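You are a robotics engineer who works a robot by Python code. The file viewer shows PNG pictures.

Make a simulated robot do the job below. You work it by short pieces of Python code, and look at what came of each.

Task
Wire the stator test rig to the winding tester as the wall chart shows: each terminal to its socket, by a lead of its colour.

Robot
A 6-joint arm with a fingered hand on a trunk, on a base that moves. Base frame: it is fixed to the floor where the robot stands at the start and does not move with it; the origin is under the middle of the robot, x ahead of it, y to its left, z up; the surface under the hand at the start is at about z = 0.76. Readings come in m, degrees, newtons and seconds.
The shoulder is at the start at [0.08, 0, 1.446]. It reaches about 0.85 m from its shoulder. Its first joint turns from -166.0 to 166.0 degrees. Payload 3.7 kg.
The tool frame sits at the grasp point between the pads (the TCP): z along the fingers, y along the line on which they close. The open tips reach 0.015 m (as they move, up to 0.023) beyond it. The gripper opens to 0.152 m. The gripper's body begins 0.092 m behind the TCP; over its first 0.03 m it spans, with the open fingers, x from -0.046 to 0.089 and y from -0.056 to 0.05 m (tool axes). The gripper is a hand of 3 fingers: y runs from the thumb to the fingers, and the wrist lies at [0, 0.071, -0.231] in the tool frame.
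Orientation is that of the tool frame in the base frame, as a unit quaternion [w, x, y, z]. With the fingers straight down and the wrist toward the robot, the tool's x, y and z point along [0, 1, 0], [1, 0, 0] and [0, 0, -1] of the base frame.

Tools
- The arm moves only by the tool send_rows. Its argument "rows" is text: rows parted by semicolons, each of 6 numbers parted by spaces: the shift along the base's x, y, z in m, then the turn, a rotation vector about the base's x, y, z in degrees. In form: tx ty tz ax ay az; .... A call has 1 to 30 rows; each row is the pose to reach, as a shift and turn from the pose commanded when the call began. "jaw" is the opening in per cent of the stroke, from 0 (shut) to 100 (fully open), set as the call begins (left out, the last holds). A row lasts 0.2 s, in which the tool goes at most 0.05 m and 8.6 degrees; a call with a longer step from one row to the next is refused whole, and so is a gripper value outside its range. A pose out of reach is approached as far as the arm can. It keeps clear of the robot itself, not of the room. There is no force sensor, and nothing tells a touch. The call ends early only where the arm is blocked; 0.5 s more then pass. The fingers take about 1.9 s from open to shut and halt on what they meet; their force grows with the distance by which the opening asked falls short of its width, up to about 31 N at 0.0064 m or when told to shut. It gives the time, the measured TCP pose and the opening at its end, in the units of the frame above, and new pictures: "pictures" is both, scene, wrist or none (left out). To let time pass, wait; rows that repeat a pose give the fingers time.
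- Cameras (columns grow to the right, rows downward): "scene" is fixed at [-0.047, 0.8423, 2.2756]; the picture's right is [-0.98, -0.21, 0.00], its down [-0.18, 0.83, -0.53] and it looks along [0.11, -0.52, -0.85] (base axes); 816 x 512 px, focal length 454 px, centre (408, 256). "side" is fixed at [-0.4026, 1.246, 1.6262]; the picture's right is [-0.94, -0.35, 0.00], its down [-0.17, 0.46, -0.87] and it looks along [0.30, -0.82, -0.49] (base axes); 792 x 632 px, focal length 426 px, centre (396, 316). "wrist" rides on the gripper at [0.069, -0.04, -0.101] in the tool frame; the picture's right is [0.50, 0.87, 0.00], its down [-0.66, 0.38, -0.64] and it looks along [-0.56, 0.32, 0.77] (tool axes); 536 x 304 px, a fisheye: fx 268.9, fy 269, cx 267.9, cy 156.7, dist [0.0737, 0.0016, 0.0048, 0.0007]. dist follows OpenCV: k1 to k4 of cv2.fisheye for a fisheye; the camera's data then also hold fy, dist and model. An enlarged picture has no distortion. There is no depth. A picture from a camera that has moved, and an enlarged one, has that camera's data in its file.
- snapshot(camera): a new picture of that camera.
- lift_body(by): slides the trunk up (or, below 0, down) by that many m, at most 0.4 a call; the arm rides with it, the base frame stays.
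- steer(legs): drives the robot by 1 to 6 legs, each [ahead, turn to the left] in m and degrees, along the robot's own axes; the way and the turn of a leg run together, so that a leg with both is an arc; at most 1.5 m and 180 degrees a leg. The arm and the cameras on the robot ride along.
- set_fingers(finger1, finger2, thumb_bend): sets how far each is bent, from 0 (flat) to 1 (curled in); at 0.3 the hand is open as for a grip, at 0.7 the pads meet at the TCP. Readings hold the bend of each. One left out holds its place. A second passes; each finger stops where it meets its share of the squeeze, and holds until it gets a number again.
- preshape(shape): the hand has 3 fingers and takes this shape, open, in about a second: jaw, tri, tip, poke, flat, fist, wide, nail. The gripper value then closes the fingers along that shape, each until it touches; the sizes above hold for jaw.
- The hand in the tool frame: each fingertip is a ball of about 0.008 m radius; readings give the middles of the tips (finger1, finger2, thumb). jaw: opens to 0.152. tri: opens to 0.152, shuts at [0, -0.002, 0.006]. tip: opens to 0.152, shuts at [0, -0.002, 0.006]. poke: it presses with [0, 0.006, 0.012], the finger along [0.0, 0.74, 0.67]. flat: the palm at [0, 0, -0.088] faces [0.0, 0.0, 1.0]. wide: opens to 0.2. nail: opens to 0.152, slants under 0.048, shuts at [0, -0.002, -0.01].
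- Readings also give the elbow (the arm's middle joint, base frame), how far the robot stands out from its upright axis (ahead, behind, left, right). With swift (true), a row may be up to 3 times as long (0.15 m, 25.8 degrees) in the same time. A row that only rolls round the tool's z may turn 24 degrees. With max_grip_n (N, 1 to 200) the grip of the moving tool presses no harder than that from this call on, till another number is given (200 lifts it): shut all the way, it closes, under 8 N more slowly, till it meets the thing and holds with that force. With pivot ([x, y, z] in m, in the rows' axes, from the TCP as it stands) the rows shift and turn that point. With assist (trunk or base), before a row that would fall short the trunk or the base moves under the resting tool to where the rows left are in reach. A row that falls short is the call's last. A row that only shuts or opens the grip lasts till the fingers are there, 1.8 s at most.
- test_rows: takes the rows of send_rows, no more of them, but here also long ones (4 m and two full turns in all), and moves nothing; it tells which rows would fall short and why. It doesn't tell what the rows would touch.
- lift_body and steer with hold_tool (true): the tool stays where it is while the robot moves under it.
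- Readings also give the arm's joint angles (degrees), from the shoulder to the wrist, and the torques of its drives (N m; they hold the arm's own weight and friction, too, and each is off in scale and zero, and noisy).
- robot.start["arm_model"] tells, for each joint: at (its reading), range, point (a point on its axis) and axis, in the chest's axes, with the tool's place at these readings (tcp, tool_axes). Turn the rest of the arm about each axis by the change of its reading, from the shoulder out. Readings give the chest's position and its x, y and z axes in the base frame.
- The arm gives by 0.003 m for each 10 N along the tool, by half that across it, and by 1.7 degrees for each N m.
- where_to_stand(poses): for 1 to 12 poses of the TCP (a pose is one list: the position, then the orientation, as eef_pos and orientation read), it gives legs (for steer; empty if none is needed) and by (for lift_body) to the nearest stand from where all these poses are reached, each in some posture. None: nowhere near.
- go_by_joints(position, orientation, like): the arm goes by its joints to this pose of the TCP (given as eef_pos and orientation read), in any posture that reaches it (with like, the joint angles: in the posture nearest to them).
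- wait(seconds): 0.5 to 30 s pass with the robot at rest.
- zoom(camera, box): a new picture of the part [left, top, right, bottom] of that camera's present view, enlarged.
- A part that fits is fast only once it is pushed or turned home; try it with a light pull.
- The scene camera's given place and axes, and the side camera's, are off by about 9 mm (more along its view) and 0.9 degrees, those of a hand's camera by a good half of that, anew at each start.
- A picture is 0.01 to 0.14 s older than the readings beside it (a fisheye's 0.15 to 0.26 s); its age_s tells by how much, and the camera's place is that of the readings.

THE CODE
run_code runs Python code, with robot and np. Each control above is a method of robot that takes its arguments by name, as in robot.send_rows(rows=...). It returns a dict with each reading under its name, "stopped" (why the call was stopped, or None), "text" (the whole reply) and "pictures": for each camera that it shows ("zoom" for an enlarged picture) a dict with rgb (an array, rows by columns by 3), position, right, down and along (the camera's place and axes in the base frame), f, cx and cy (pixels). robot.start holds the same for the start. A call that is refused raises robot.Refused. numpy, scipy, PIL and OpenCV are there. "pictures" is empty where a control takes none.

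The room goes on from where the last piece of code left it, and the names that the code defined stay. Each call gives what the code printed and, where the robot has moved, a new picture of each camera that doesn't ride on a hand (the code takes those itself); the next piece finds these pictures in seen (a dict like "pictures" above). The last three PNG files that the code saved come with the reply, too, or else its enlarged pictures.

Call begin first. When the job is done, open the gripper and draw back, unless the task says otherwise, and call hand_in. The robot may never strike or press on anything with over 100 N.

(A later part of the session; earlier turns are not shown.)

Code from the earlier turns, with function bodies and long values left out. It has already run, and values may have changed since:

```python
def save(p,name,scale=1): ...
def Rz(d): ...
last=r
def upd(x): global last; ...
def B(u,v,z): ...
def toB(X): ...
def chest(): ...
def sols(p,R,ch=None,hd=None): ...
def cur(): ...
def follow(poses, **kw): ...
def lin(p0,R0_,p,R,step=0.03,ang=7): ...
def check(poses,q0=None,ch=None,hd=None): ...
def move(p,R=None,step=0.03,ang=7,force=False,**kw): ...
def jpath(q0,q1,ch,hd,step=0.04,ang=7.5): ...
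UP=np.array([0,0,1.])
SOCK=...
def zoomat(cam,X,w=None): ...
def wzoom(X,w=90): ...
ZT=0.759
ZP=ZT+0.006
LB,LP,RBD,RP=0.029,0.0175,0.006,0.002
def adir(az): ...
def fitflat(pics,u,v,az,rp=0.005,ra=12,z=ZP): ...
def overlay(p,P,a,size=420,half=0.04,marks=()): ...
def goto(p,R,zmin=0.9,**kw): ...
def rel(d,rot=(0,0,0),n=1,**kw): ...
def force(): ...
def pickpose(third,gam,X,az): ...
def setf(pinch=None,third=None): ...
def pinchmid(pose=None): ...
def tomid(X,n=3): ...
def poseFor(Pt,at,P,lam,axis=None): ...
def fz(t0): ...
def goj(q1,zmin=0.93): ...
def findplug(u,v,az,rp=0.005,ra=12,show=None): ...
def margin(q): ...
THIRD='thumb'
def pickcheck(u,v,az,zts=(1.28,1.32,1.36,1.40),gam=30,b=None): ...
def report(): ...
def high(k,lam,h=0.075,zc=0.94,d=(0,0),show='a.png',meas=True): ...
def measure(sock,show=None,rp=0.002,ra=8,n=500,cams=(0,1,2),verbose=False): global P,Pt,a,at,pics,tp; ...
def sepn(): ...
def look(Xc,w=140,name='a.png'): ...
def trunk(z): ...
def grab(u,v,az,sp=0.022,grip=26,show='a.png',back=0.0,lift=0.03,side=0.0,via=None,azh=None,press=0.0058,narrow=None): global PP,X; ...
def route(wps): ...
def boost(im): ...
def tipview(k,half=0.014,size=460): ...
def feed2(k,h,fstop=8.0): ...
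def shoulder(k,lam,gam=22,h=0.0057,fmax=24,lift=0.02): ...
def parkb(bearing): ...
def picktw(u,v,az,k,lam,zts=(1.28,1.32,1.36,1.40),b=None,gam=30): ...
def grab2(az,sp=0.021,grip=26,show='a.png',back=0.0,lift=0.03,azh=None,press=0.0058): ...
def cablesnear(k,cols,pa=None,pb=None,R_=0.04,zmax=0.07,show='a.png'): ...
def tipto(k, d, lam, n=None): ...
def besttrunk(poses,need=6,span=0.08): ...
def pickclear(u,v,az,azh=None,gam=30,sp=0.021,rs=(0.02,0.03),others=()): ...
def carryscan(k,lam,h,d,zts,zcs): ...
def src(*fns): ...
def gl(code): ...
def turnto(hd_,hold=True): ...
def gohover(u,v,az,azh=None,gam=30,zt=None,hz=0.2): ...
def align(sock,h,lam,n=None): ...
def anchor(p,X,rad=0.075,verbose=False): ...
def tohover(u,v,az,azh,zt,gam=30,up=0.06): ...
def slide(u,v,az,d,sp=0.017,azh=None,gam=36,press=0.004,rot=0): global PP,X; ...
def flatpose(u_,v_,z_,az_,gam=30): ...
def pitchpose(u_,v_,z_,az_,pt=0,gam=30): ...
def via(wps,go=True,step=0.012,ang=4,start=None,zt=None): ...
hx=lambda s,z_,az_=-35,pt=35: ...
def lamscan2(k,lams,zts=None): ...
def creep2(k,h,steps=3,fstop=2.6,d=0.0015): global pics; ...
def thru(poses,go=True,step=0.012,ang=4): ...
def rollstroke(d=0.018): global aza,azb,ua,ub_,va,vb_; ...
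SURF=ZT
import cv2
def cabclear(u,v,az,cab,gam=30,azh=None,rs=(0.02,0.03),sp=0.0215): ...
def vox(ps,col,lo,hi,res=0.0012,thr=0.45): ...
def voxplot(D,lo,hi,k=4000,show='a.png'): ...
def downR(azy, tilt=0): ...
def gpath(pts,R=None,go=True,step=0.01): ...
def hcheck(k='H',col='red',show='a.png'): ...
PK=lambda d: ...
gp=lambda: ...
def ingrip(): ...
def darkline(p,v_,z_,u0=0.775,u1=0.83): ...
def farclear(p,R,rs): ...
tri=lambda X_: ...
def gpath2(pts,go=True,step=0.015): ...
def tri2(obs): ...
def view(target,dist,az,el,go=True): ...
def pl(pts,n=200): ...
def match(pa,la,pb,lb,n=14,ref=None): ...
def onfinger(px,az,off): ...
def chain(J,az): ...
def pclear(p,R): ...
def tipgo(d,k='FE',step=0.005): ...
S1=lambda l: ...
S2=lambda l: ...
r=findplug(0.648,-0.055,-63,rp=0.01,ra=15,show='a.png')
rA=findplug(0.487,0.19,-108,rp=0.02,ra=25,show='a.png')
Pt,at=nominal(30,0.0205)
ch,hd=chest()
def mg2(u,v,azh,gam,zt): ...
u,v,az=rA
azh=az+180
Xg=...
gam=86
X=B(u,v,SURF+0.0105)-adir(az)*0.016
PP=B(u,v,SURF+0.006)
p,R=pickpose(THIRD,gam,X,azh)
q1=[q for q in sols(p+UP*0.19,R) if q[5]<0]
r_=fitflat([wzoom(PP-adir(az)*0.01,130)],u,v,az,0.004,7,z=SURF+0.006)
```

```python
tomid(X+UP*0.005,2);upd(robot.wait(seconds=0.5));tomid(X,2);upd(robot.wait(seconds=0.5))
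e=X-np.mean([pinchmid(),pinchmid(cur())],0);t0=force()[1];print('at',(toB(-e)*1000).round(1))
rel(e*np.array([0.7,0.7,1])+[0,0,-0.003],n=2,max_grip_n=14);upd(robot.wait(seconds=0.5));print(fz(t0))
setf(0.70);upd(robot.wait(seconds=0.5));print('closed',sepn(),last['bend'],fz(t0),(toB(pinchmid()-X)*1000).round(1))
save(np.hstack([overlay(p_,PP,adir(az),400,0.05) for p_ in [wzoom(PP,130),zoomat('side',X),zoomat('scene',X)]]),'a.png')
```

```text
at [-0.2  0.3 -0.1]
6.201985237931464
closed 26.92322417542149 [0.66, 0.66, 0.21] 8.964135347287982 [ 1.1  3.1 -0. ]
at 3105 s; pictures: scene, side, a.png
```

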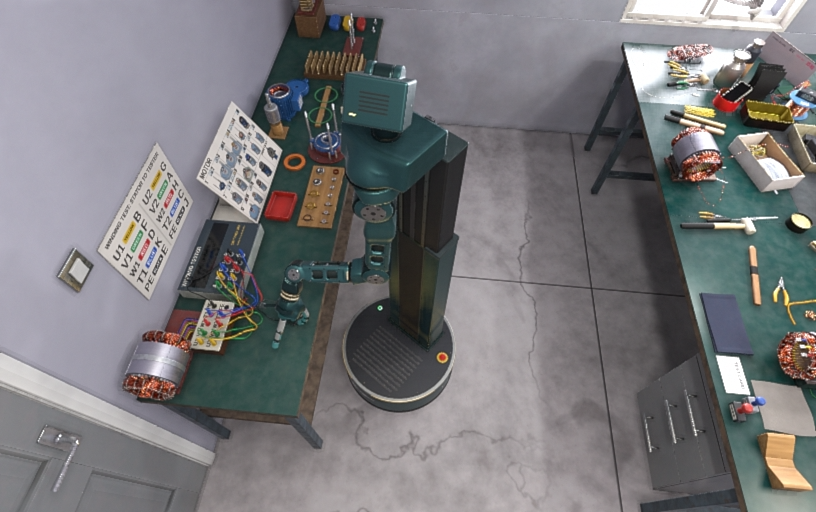

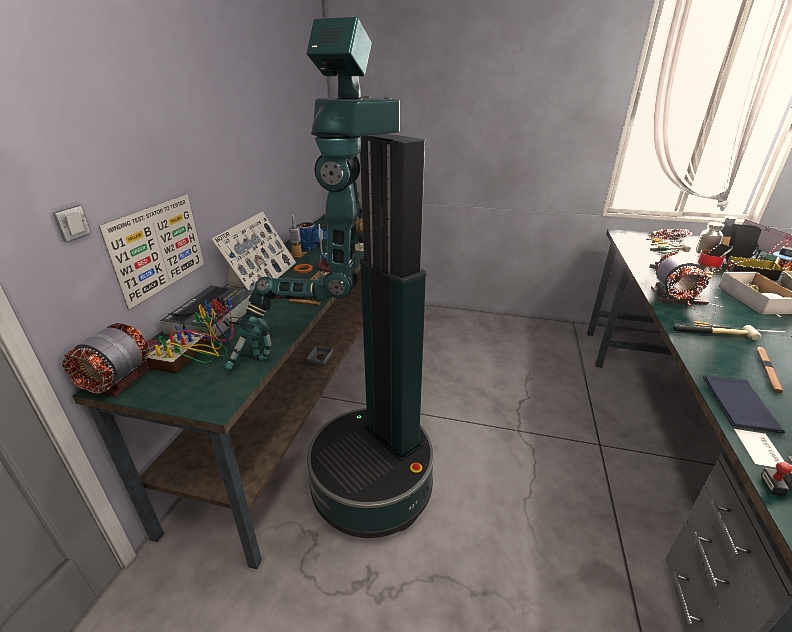

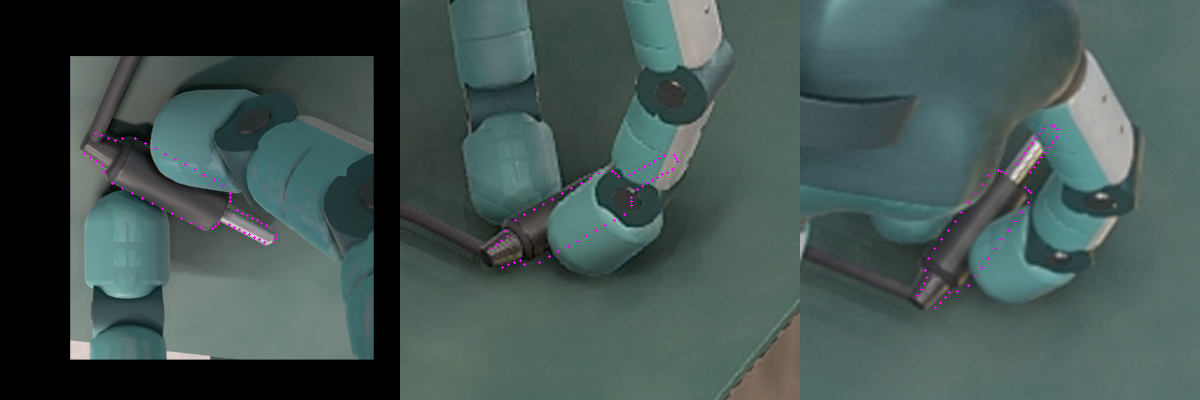

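```python
rel(UP*0.002);setf(0.702);upd(robot.wait(seconds=0.5));print(sepn(),fz(t0))
rel(UP*0.003);upd(robot.wait(seconds=0.5));print(sepn(),fz(t0),(toB(pinchmid()-X)*1000).round(1))
rel(B(0.04,-0.06,0),(0,0,27),n=20);upd(robot.wait(seconds=0.5));print(sepn(),toB(pinchmid()),last['joint angles'])
look(pinchmid(),100)
w=robot.snapshot(camera='wrist')['pictures']['wrist'];save(cv2.resize(w['rgb'],None,fx=2,fy=2),'b.png')
```

```text
23.534017931496525 7.368396120680159
22.886895813980544 0.4732786594553994 [3.6 2.2 0.7]
22.13526597987925 [0.5419 0.1463 0.7705] [64.1, 10.7, 0.0, 73.3, 42.7, -94.3, 76.8]
at 3114 s; pictures: scene, side, a.png, b.png
```

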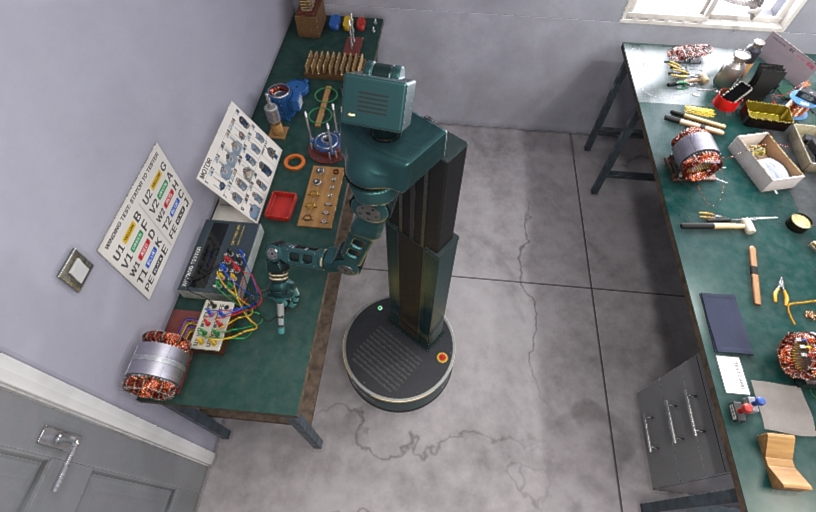

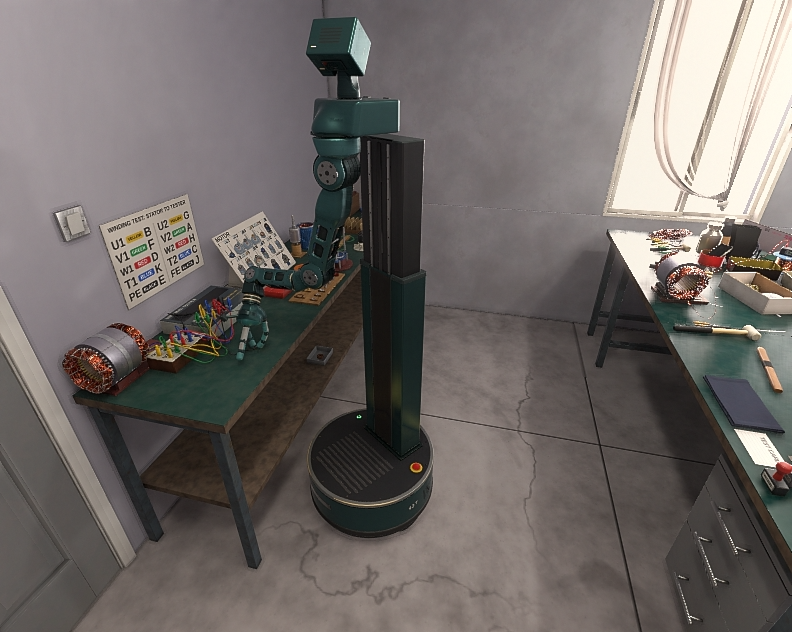

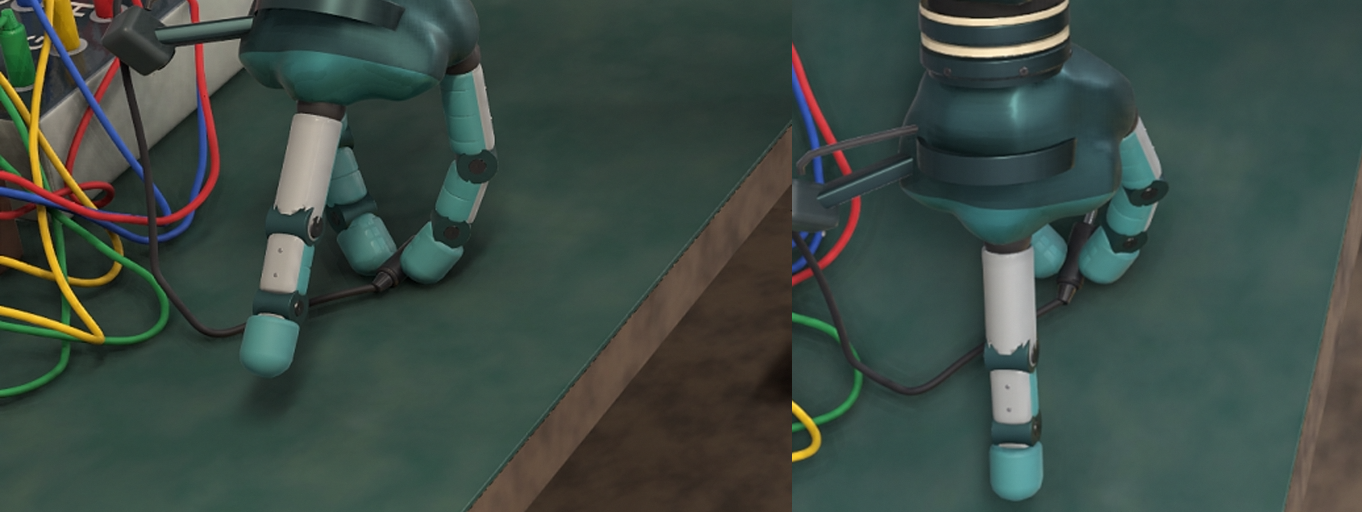

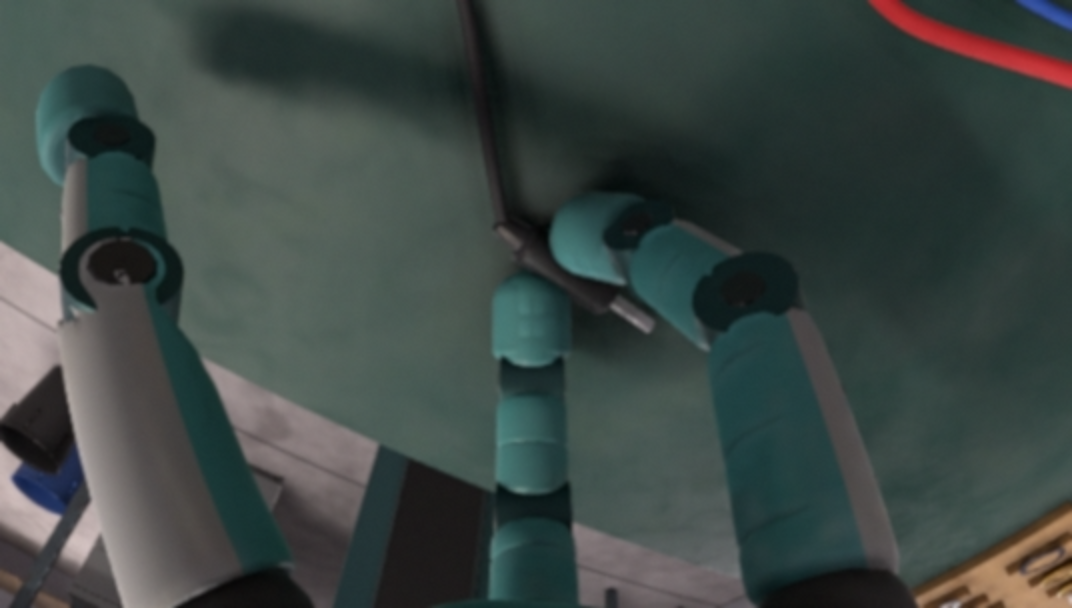

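```python
p0,R0_=cur();print(check(lin(p0,R0_,p0+B(0.05,-0.095,0),Rz(26)@R0_,0.006,2)))
rel(B(0.05,-0.095,0),(0,0,26),n=24);upd(robot.wait(seconds=0.5));print(sepn(),toB(pinchmid()),last['joint angles'])
setf(0.63);upd(robot.wait(seconds=0.5));rel(UP*0.03,n=3);upd(robot.lift_body(by=0.07));upd(robot.wait(seconds=0.5))
look(B(0.6,0.08,ZT+0.03),120)
```

```text
{'ok': np.True_, 'margin': np.float64(9.7), 'clear': (0.08287197451094702, 'table', 0), 'jump': 5, 'q': array([  72.8,   36.5,    0. ,   29.7,   28.6, -100.1,   39.2])}
22.13526597987925 [0.5946 0.0537 0.7703] [72.8, 37.9, 0.0, 26.9, 28.4, -98.7, 38.3]
at 3124 s; pictures: scene, side, a.png
```

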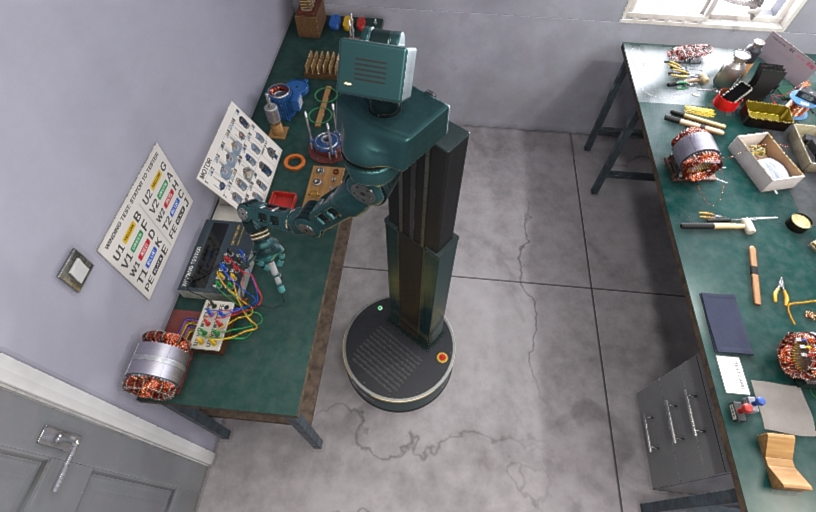

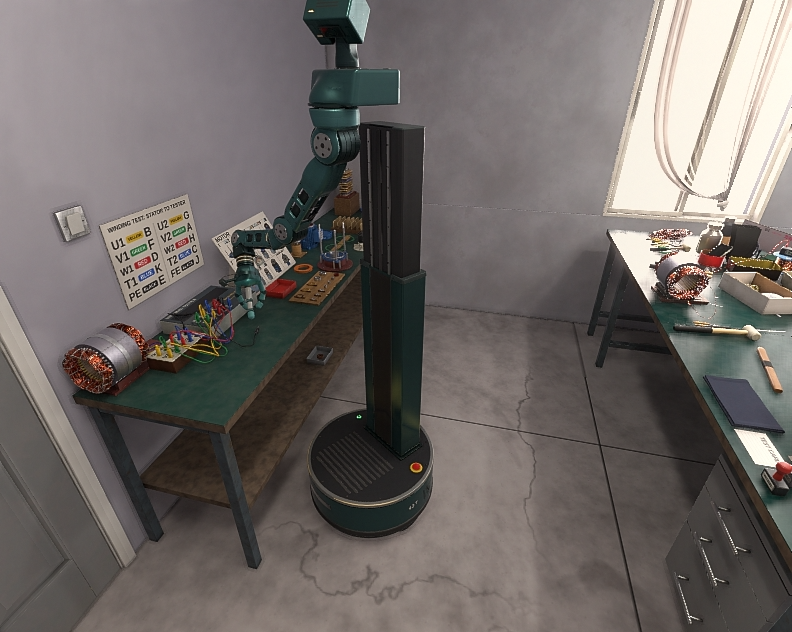

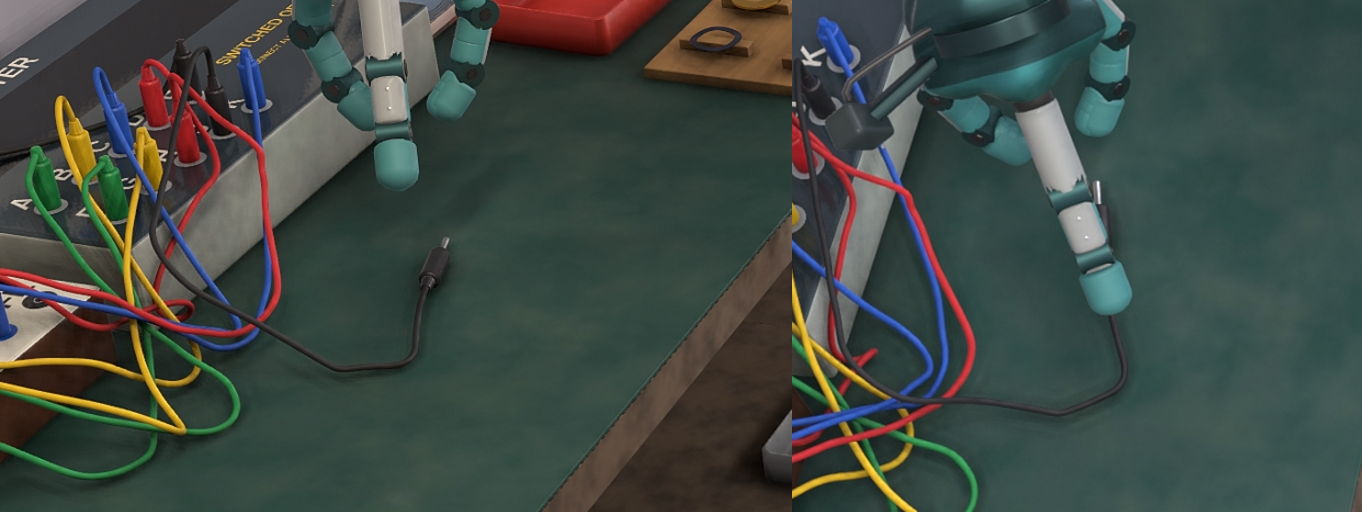

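```python
rel(B(-0.05,0.04,0.07),n=5);setf(0.56,0.56);setf(0.644,0.6);setf(0.644,0.6);print(last['fingertips']);parkb(-20)
r=findplug(0.597,0.035,-72,rp=0.015,ra=18,show='a.png')
pickcheck(*r,zts=(1.25,1.29,1.33));pickclear(*r)
for b in [None,(0.149,0.058,65),(0.165,0.085,60),(0.149,0.12,60),(0.149,0.16,55),(0.149,0.2,55)]:
    print(b,end=' ');picktw(*r,'FE',228,zts=(1.25,1.3,1.36,1.40),b=b)
```

```text
!! None ['out of reach, approached as far as the arm can: row 2 (row 2: joint 5 at its end (1 is at the shoulder); short by 0.019 m and 0.0 degrees)']
[[0.0173, 0.0096, 0.0071], [-0.0177, 0.0098, 0.0067], [-0.0002, -0.0283, 0.0068]]
Traceback (most recent call last):
  File "code513", line 1, in <module>
    rel(B(-0.05,0.04,0.07),n=5);setf(0.56,0.56);setf(0.644,0.6);setf(0.644,0.6);print(last['fingertips']);parkb(-20)
                                                                                                          ~~~~~^^^^^
  File "code204", line 1, in parkb
    def parkb(bearing): park(base()[2]-bearing)
                        ~~~~^^^^^^^^^^^^^^^^^^^
  File "code98", line 1, in park
    def park(j1): goj(np.array([j1,12,0,128,-20,-100,-60.]));upd(robot.wait(seconds=0.5))
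                  ~~~^^^^^^^^^^^^^^^^^^^^^^^^^^^^^^^^^^^^^^^
  File "code57", line 3, in goj
    if not(ck['margin']>0.5 and ck['clear'][0]>0.02) or lo<min(zmin,cur()[0][2]-0.003): raise Exception('goj refused %s %.3f'%(ck,lo))
                                                                                        ^^^^^^^^^^^^^^^^^^^^^^^^^^^^^^^^^^^^^^^^^^^^^^
Exception: goj refused {'ok': np.False_, 'margin': np.float64(0.3), 'clear': (0.18037160965774732, 'tester', 0), 'jump': 7, 'q': array([  75.1,   12. ,    0. ,  128. ,  -20. , -100. ,  -60. ])} 0.897
at 3128 s; pictures: scene, side
```

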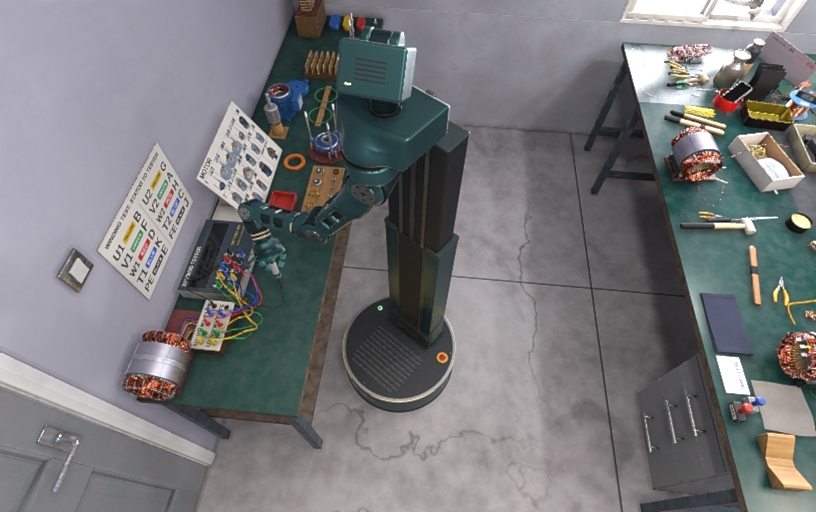

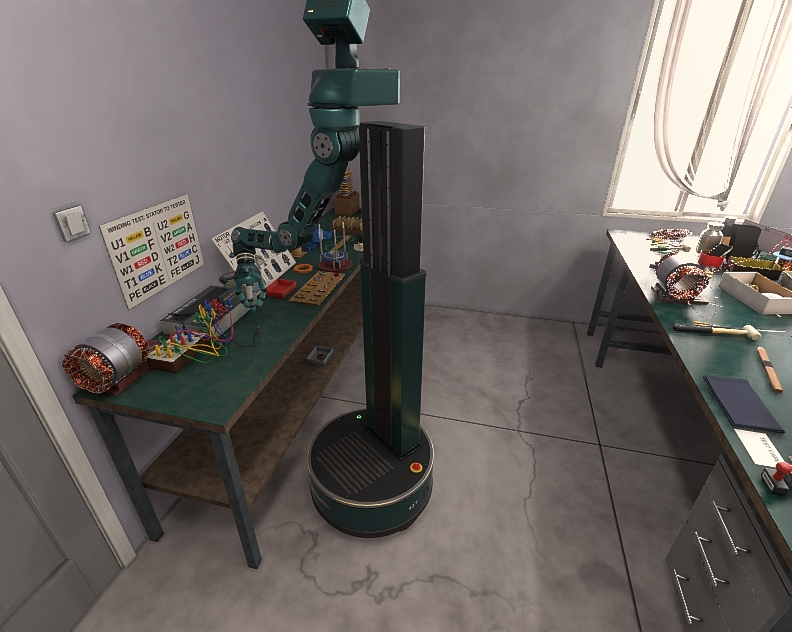

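```python
q=np.array(last['joint angles']);print(q,toB(cur()[0]))
q1=q.copy();q1[5]=-100;q1[3]+=12;q1[1]-=6
ch,hd=chest();ps=jpath(q,q1,ch,hd);print(check(ps),[toB(x[0]).round(3) for x in ps])
follow(ps);upd(robot.wait(seconds=0.5));parkb(-20)
r=findplug(0.597,0.035,-72,rp=0.015,ra=18,show='a.png')
pickcheck(*r,zts=(1.25,1.29,1.33));pickclear(*r)
for b in [None,(0.149,0.058,65),(0.165,0.085,60),(0.149,0.12,60),(0.149,0.16,55),(0.149,0.2,55)]:
    print(b,end=' ');picktw(*r,'FE',228,zts=(1.25,1.3,1.36,1.40),b=b)
```

```text
[  72.1   27.5    0.    57.1   31.9 -115.5   49.3] [0.5785 0.0659 0.8927]
{'ok': np.True_, 'margin': np.float64(5.0), 'clear': (0.16591870919356685, 'tester', 0), 'jump': 5, 'q': array([  72.1,   21.5,    0. ,   69.1,   31.9, -100. ,   49.3])} [array([0.599, 0.062, 0.89 ]), array([0.619, 0.057, 0.891]), array([0.636, 0.051, 0.895])]
plug [  0.6011   0.0355 -73.2072   0.4185]
1.25 [[([30, 15, 0, 62, -98, -101, -78], 14, 0.027)], [([30, 12, 0, 79, -100, -98, -93], 17, 0.087)]]
1.29 [[([30, 20, 0, 45, -95, -102, -66], 13, 0.027)], [([30, 13, 0, 68, -99, -100, -83], 15, 0.087)]]
1.33 [[], [([30, 17, 0, 54, -97, -101, -72], 14, 0.087)]]
(np.float64(0.601116473246698), np.float64(0.03546456001259456), np.float64(-73.20715905497553), np.float64(-73.20715905497553), 30) [('f1', (131.9, 'tester'), [574.0, 52.0, 768.0]), ('f2', (83.7, 'tester'), [615.0, 64.0, 768.0]), ('th', (104.8, 'tester'), [601.0, 35.0, 808.0])]
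None (np.float64(0.601), np.float64(0.035), -73) FE 228 1.25:m14 j5 -97 - | 1.30:m12 j5 -94 - | 1.36:- s8 | 1.40:- s17
(0.149, 0.058, 65) (np.float64(0.601), np.float64(0.035), -73) FE 228 1.25:m16 j5 -98 - | 1.30:m13 j5 -94 - | 1.36:- s11 | 1.40:- s21
(0.165, 0.085, 60) (np.float64(0.601), np.float64(0.035), -73) FE 228 1.25:m18 j5 -98 - | 1.30:m16 j5 -97 - | 1.36:- s6 | 1.40:- s15
(0.149, 0.12, 60) (np.float64(0.601), np.float64(0.035), -73) FE 228 1.25:m24 j5 -100 - | 1.30:m21 j5 -99 - | 1.36:- s11 | 1.40:- s21
(0.149, 0.16, 55) (np.float64(0.601), np.float64(0.035), -73) FE 228 1.25:m30 j5 -101 - | 1.30:m27 j5 -102 - | 1.36:- s11 | 1.40:- s21
(0.149, 0.2, 55) (np.float64(0.601), np.float64(0.035), -73) FE 228 1.25:m35 j5 -102 - | 1.30:m33 j5 -105 s2 tw38 | 1.36:- s14 | 1.40:- s20
at 3135 s; pictures: scene, side, a.png
```

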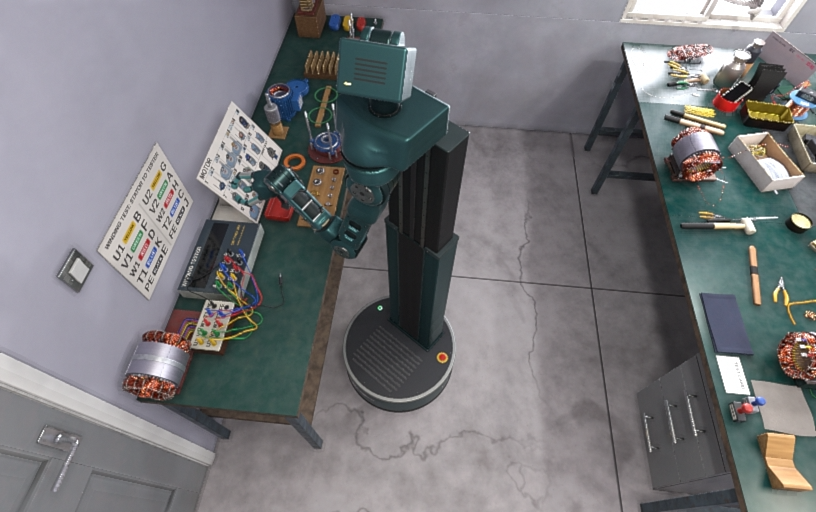

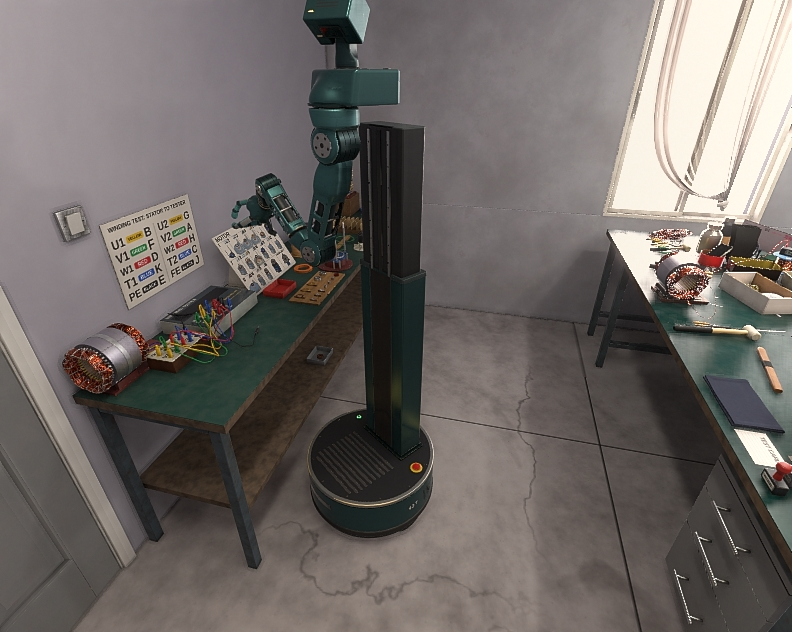

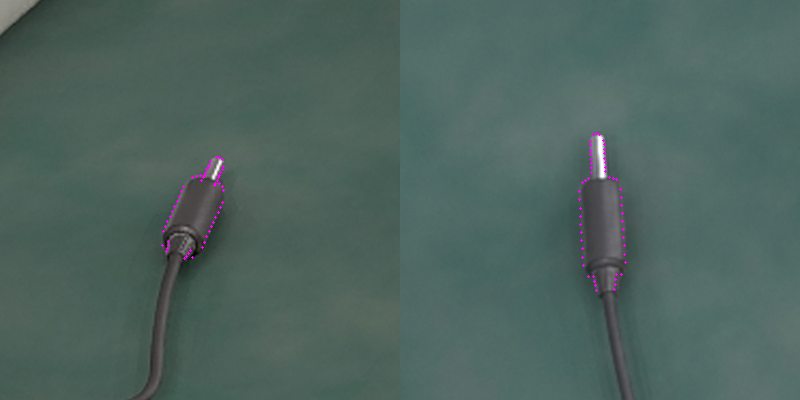

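```python
tohover(*r,r[2],1.265,gam=30)
look(B(r[0],r[1]+0.05,ZP)+UP*0.03,120)
```

```text
via [  30.   13.    0.   75. -100.  -99.  -89.] 16
hover q [28.9, 14.7, 0.0, 64.5, -98.6, -100.9, -80.8]
at 3144 s; pictures: scene, side, a.png
```

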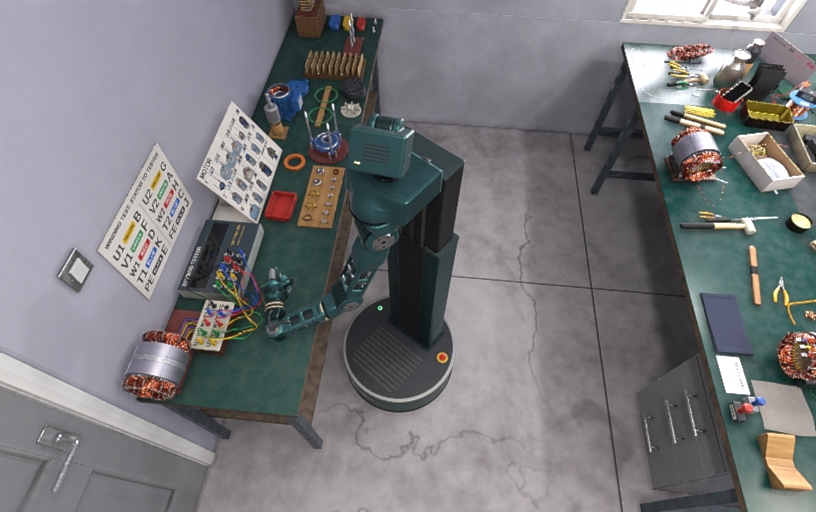

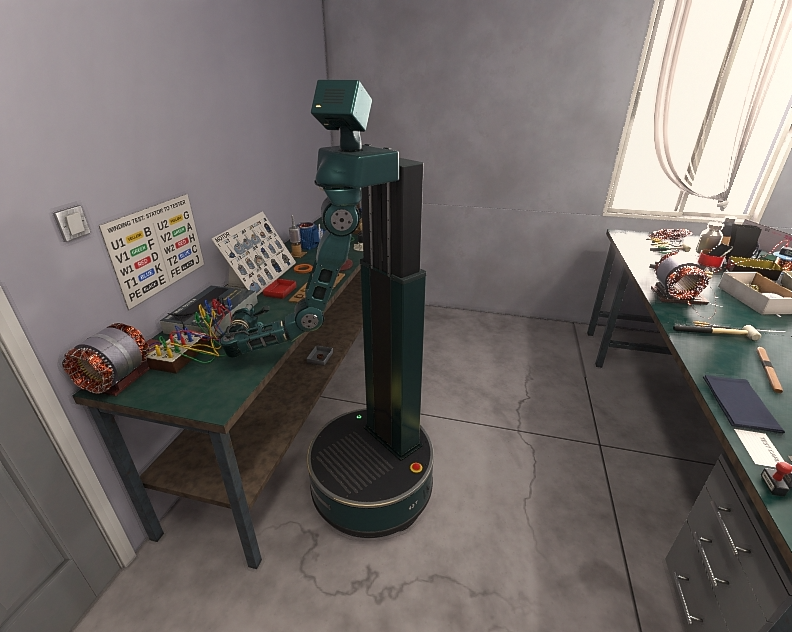

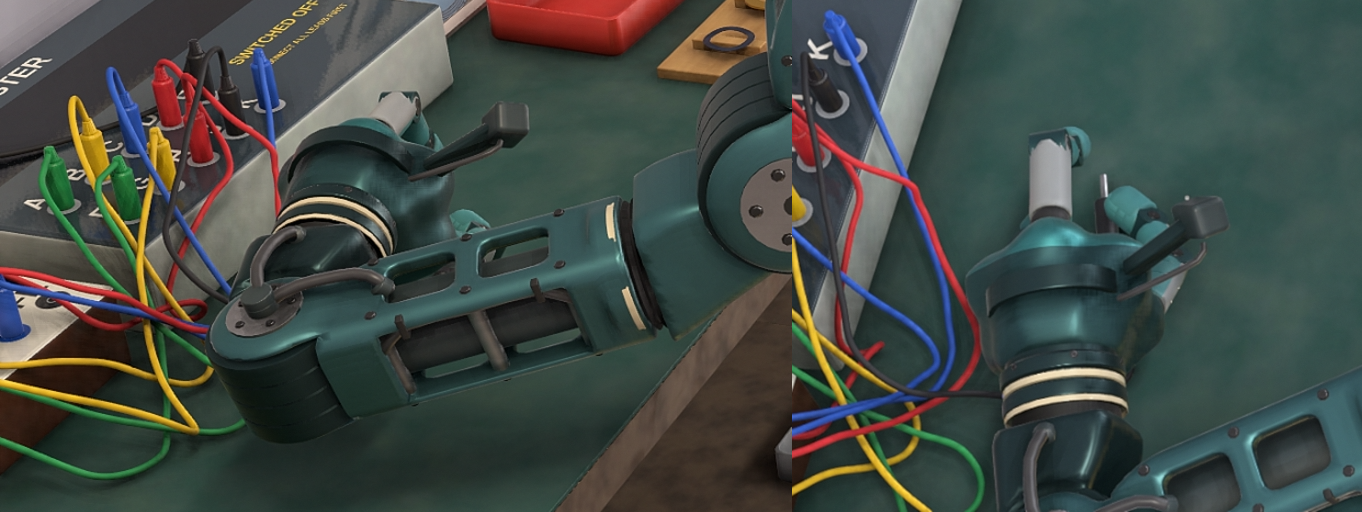

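```python
res=grab(*r,sp=0.0215,narrow=0.648,press=0.0052);print(res)
```

```text
wrist fit [  0.5992   0.0362 -72.3987   0.49  ]
wrist fit [  0.5999   0.0344 -72.2378   0.6672]
wrist fit [  0.5979   0.0356 -72.6396   0.6115]
at [ 0.9 -0.6 -0.6]
down [ 2.7  2.1 -1.4] [0.65, 0.65] sep 33.0 F 10.5
closed [ 2.4 -0.8 -1.3] [0.66, 0.66] sep 24.1 F 5.3
again [ 1.  -1.7  0.4] [0.66, 0.67] sep 23.3 F 1.2
up [ 0.5 -1.1 10.1] [0.66, 0.67] sep 23.3 F -0.9
[[0.012, 0.0075, 0.0082], [-0.0112, 0.0055, 0.0077], [-0.0006, -0.0279, 0.0061]]
inhand sc 0.30 gamma 30.0 yaw -3.0 sp 24.1 off 4.6 side -0.3
4.605407584759623
at 3160 s; pictures: scene, side, a.png
```

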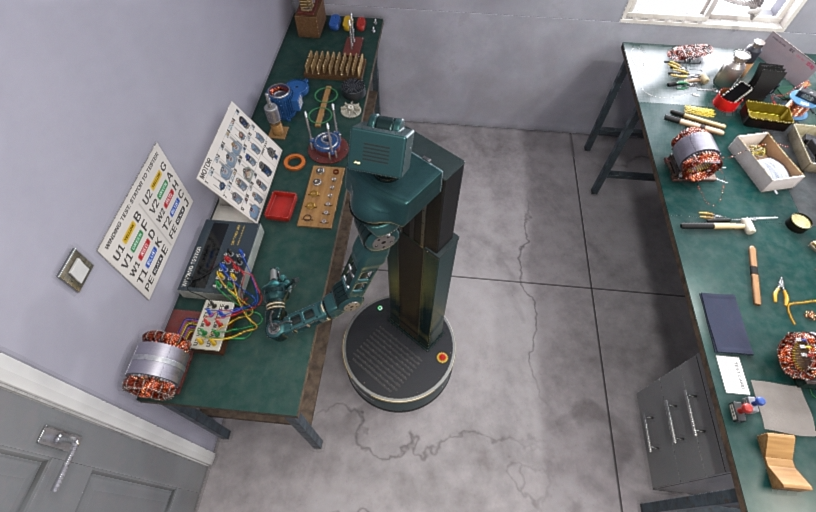

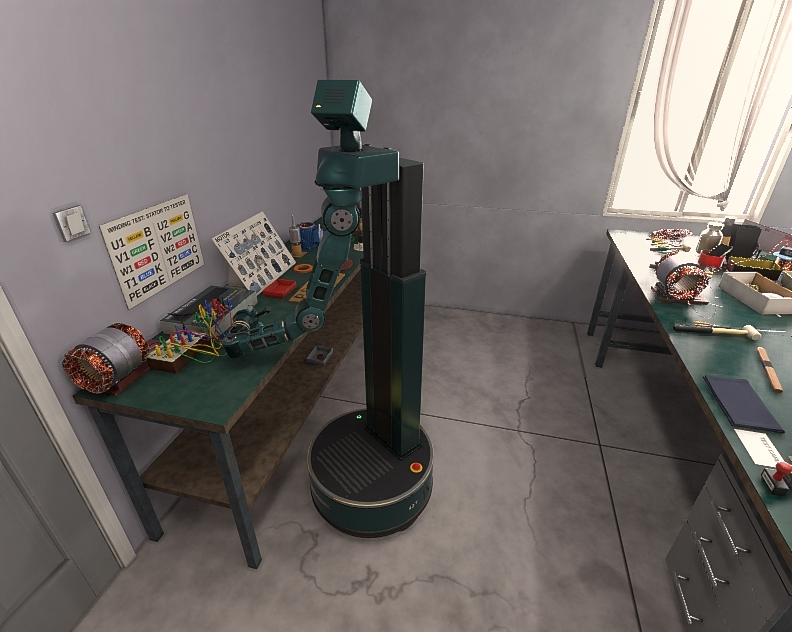

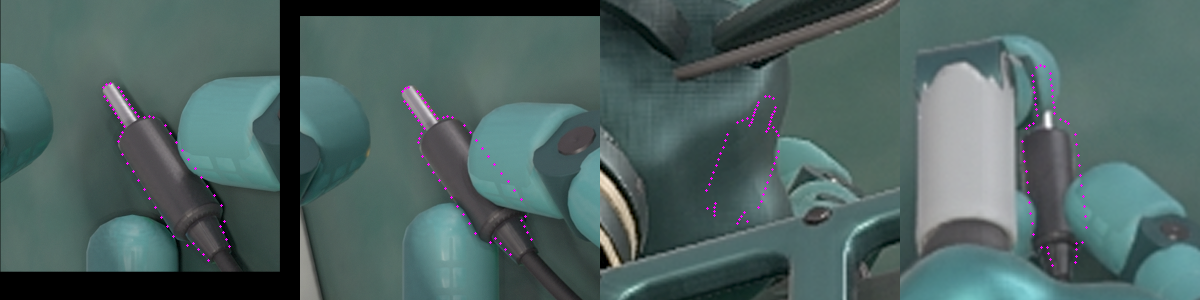

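```python
setf(None,0.64)
upd(robot.lift_body(by=float(1.40-chest()[0][2])));upd(robot.wait(seconds=0.5));print(sepn(),last['bend'],chest()[0])
k='FE';lamscan2(k,[205,215,222,228,235,242],[1.35,1.375,1.40])
look(B(0.64,0.12,0.85),170)
```

```text
23.291414727319594 [0.66, 0.67, 0.64] [0.141  0.0717 1.3996]
205 (10.4, 'T2') (5.7, 'T2') [[9, 6], [15, 12], [22, 18]]
215 (13.1, 'T2') (9.0, 'T2') [[11, 8], [18, 14], [19, 20]]
222 (14.3, 'rig') (11.5, 'T2') [[13, 10], [20, 16], [14, 21]]
228 (14.5, 'rig') (13.7, 'T2') [[16, 12], [21, 18], [7, 17]]
235 (12.7, 'tester') (12.2, 'tester') [[18, 15], [15, 21], [-1, 9]]
242 (11.2, 'tester') (10.7, 'tester') [[19, 18], [6, 15], [-1, -1]]
at 3163 s; pictures: scene, side, a.png
```

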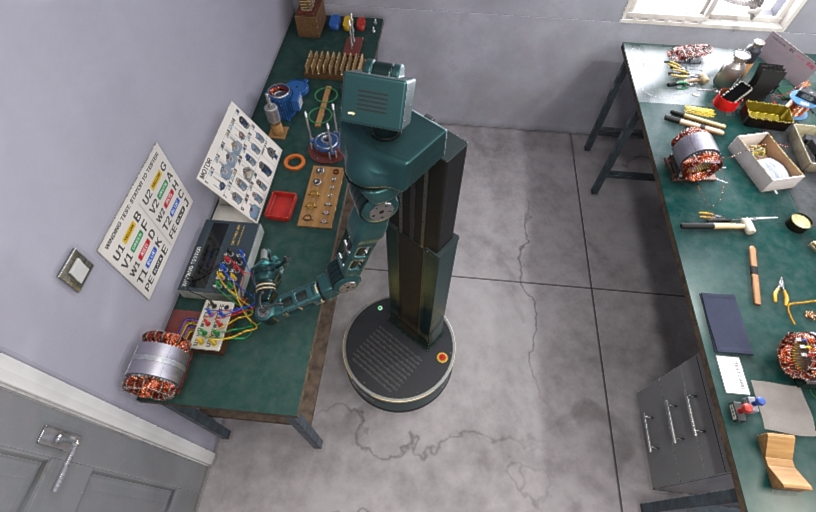

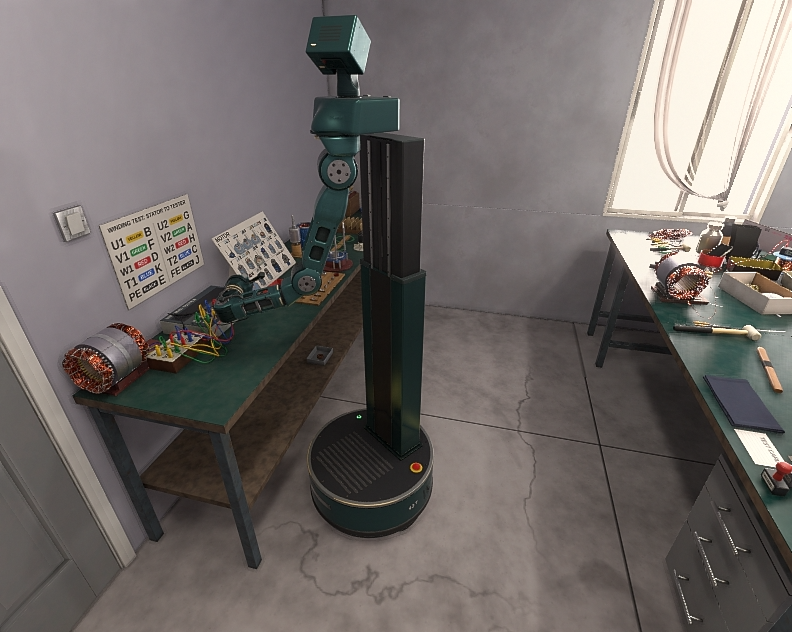

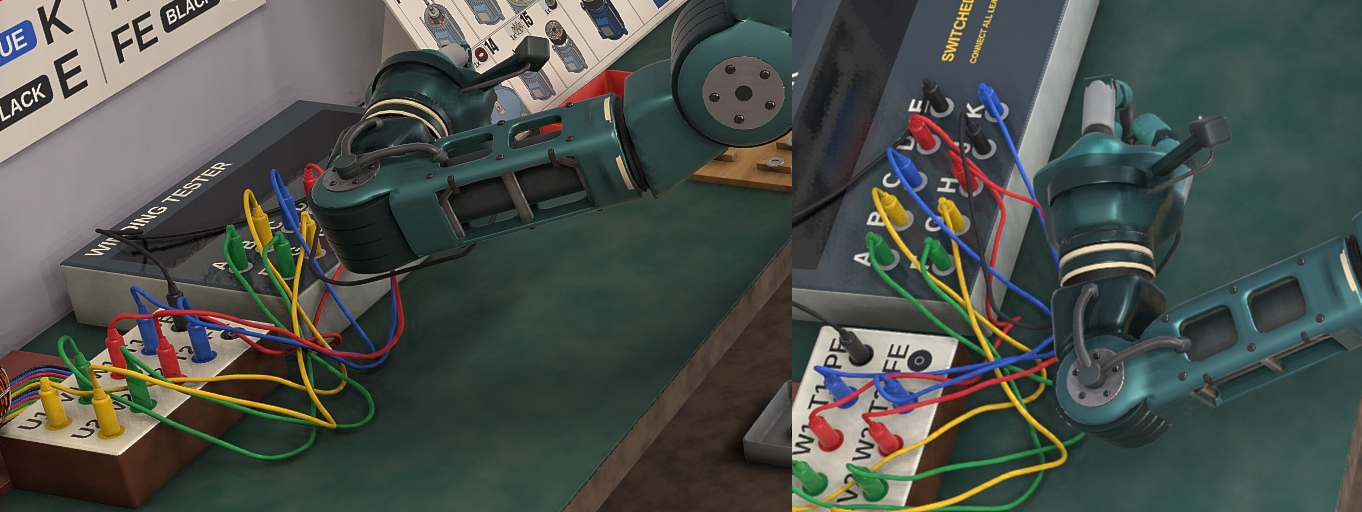

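```python
lam=226
p,R=poseFor(Pt,at,SOCK[k]+UP*(LP+0.05)+B(-0.075,-0.01,0),lam);print([(q.round(),round(margin(q))) for q in sols(p,R)])
try:
    high(k,lam,h=0.05,zc=0.925,d=(-0.06,-0.01),meas=False)
except Exception as e: print(str(e)[:600])
look(B(0.68,0.14,0.86),150)
```

```text
[(array([  54.,   25.,    0.,   80.,   -6., -114.,  -49.]), 1)]
no carry [{'ok': np.False_, 'margin': np.float64(-4.7), 'clear': (0.1487539759654762, 'tester', 0), 'jump': 4, 'q': array([  54.4,   27.5,    0. ,   75.8,   -5.7, -112.2,  -49. ])}, {'ok': np.False_, 'margin': np.float64(-4.6), 'clear': (0.1487539759654762, 'tester', 0), 'jump': 4, 'q': array([  54.4,   27.5,    0. ,   75.8,   -5.7, -112.2,  -49. ])}, {'ok': np.False_, 'margin': np.float64(-4.9), 'clear': (0.1487539759654762, 'tester', 0), 'jump': 4, 'q': array([  54.4,   27.5,    0. ,   75.8,   -5.7, -112.2,  -49. ])}, {'ok': np.False_, 'margin': np.float64(-4.6), 'clear': (0.1487539747268898
at 3163 s; pictures: a.png
```

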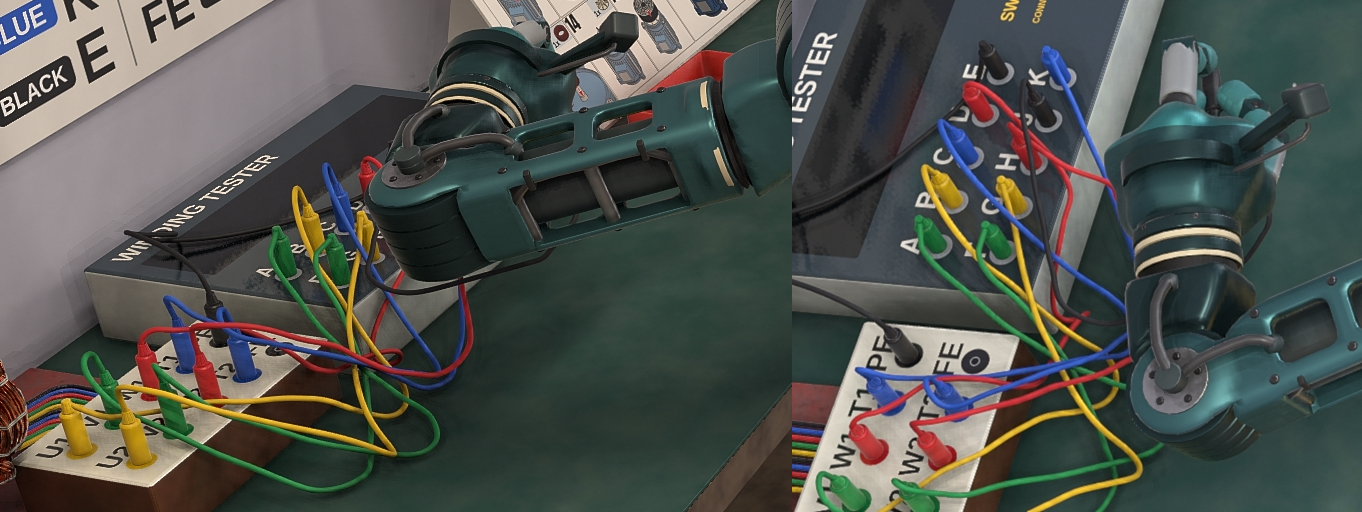

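```python
ch,hd=chest()
for zt in (1.40,1.44,1.475):
    for d in [(-0.10,0.06),(-0.07,0.06),(-0.05,0.08),(-0.04,0.03),(0,0)]:
        row=[]
        for lam_ in (226,240,255):
            p,R=poseFor(Pt,at,SOCK[k]+UP*(LP+0.075)+B(d[0],d[1],0),lam_);row.append([round(margin(q)) for q in sols(p,R,np.r_[ch[:2],zt],hd) if q[5]<0])
        print(zt,d,row)
print(toB(pinchmid()))
```

```text
1.4 (-0.1, 0.06) [[], [], [0]]
1.4 (-0.07, 0.06) [[], [0], [5]]
1.4 (-0.05, 0.08) [[], [3], [8]]
1.4 (-0.04, 0.03) [[1], [5], [10]]
1.4 (0, 0) [[8], [13], [18]]
1.44 (-0.1, 0.06) [[1], [4], [8]]
1.44 (-0.07, 0.06) [[5], [8], [13]]
1.44 (-0.05, 0.08) [[8], [12], [17]]
1.44 (-0.04, 0.03) [[9], [13], [19]]
1.44 (0, 0) [[17], [17], []]
1.475 (-0.1, 0.06) [[9], [12], [16]]
1.475 (-0.07, 0.06) [[12], [16], [21]]
1.475 (-0.05, 0.08) [[16], [20], [21]]
1.475 (-0.04, 0.03) [[17], [22], [18]]
1.475 (0, 0) [[13], [], []]
[0.5918 0.0553 0.9277]
at 3163 s; pictures: none, as the robot has not moved
```

```python
trunk(1.46)
high(k,lam,h=0.07,zc=0.925,d=(-0.065,0.05),meas=False)
print(sepn())
look(B(0.69,0.17,0.86),150)
```

```text
trunk 1.458 [29.1, 21.3, 0.0, 38.9, -94.6, -102.9, -61.6]
carry twist 46 {'ok': np.True_, 'margin': np.float64(2.4), 'clear': (0.1723774757990743, 'tester', 0), 'jump': 4, 'q': array([  46.8,   27.3,    0. ,   67.7,   -4.2, -104.5,  -40.4])}
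path clear (82.2, 'T2')
[0.66, 0.67, 0.64] [46.9, 27.3, 0.0, 67.9, -4.3, -104.6, -40.7]
23.291414727319594
at 3172 s; pictures: scene, side, a.png
```

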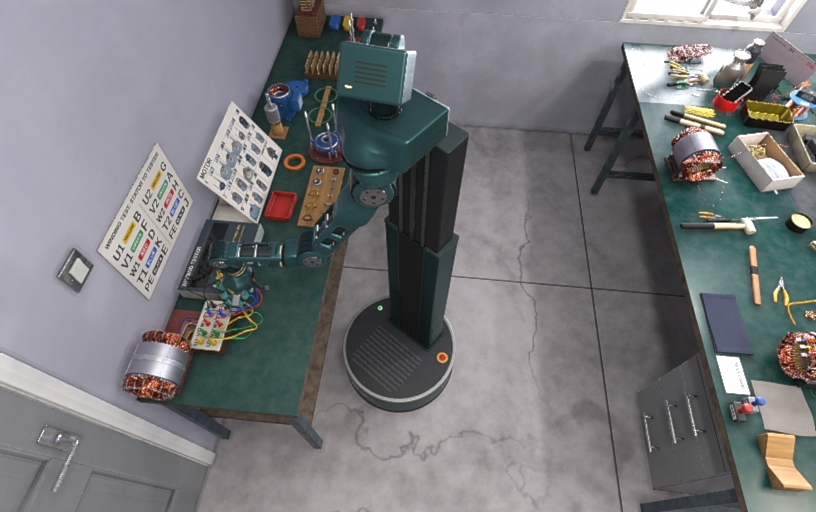

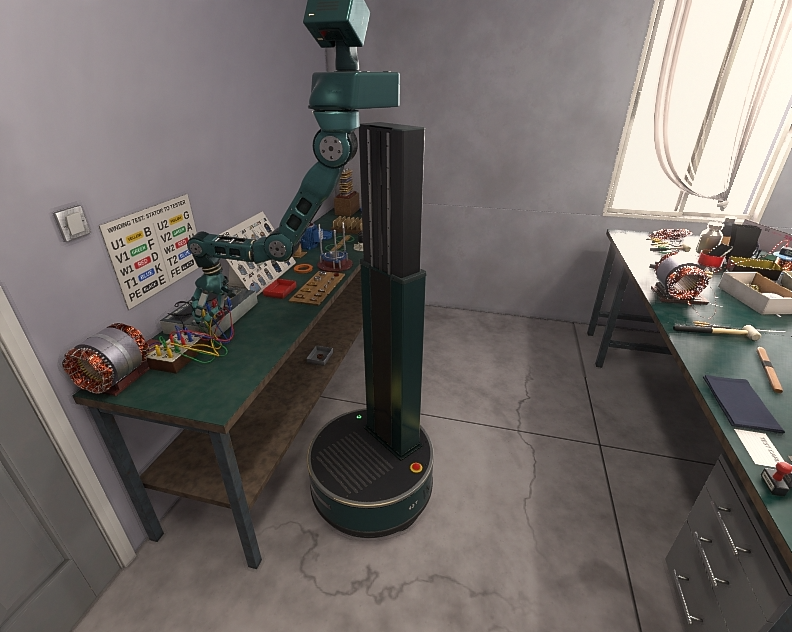

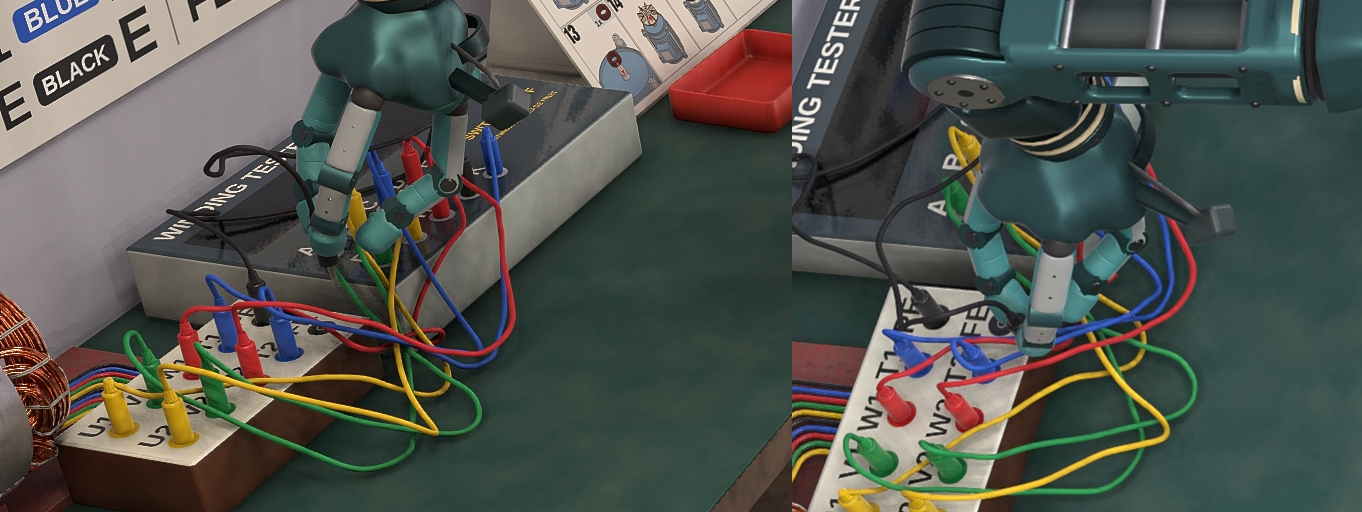

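```python
trunk(1.43)
p,R=poseFor(Pt,at,SOCK[k]+UP*(LP+0.055),lam);thru([(p,R)],step=0.008)
trunk(1.385)
measure(k,'a.png',rp=0.003,ra=10,n=1000);report()
look(B(0.75,0.17,0.86),130,'b.png')
```

```text
trunk 1.434 [47.0, 27.3, 0.0, 73.2, -4.4, -110.0, -41.1]
{'ok': np.True_, 'margin': np.float64(6.4), 'clear': (0.13871767956620376, 'tester', 0), 'jump': 4, 'q': array([ 53.5,  42.2,   0. ,  42. ,  -5.1, -93.3, -46.3])} twist 0
sep 23.291414727319594 [0.66, 0.67, 0.64]
trunk 1.383 [53.3, 40.3, 0.0, 56.7, -5.3, -106.0, -46.9]
FE tip [ 0.5  0.5 55.3] tilt [-1.4 -0.4] sc 0.46 moved 1.2mm 1.6deg [2, 2, 4] [0.66, 0.67, 0.64]
gamma 31.3 yaw -2.1 sp 23.1 off 4.5 side -0.6
at 3179 s; pictures: scene, side, a.png, b.png
```

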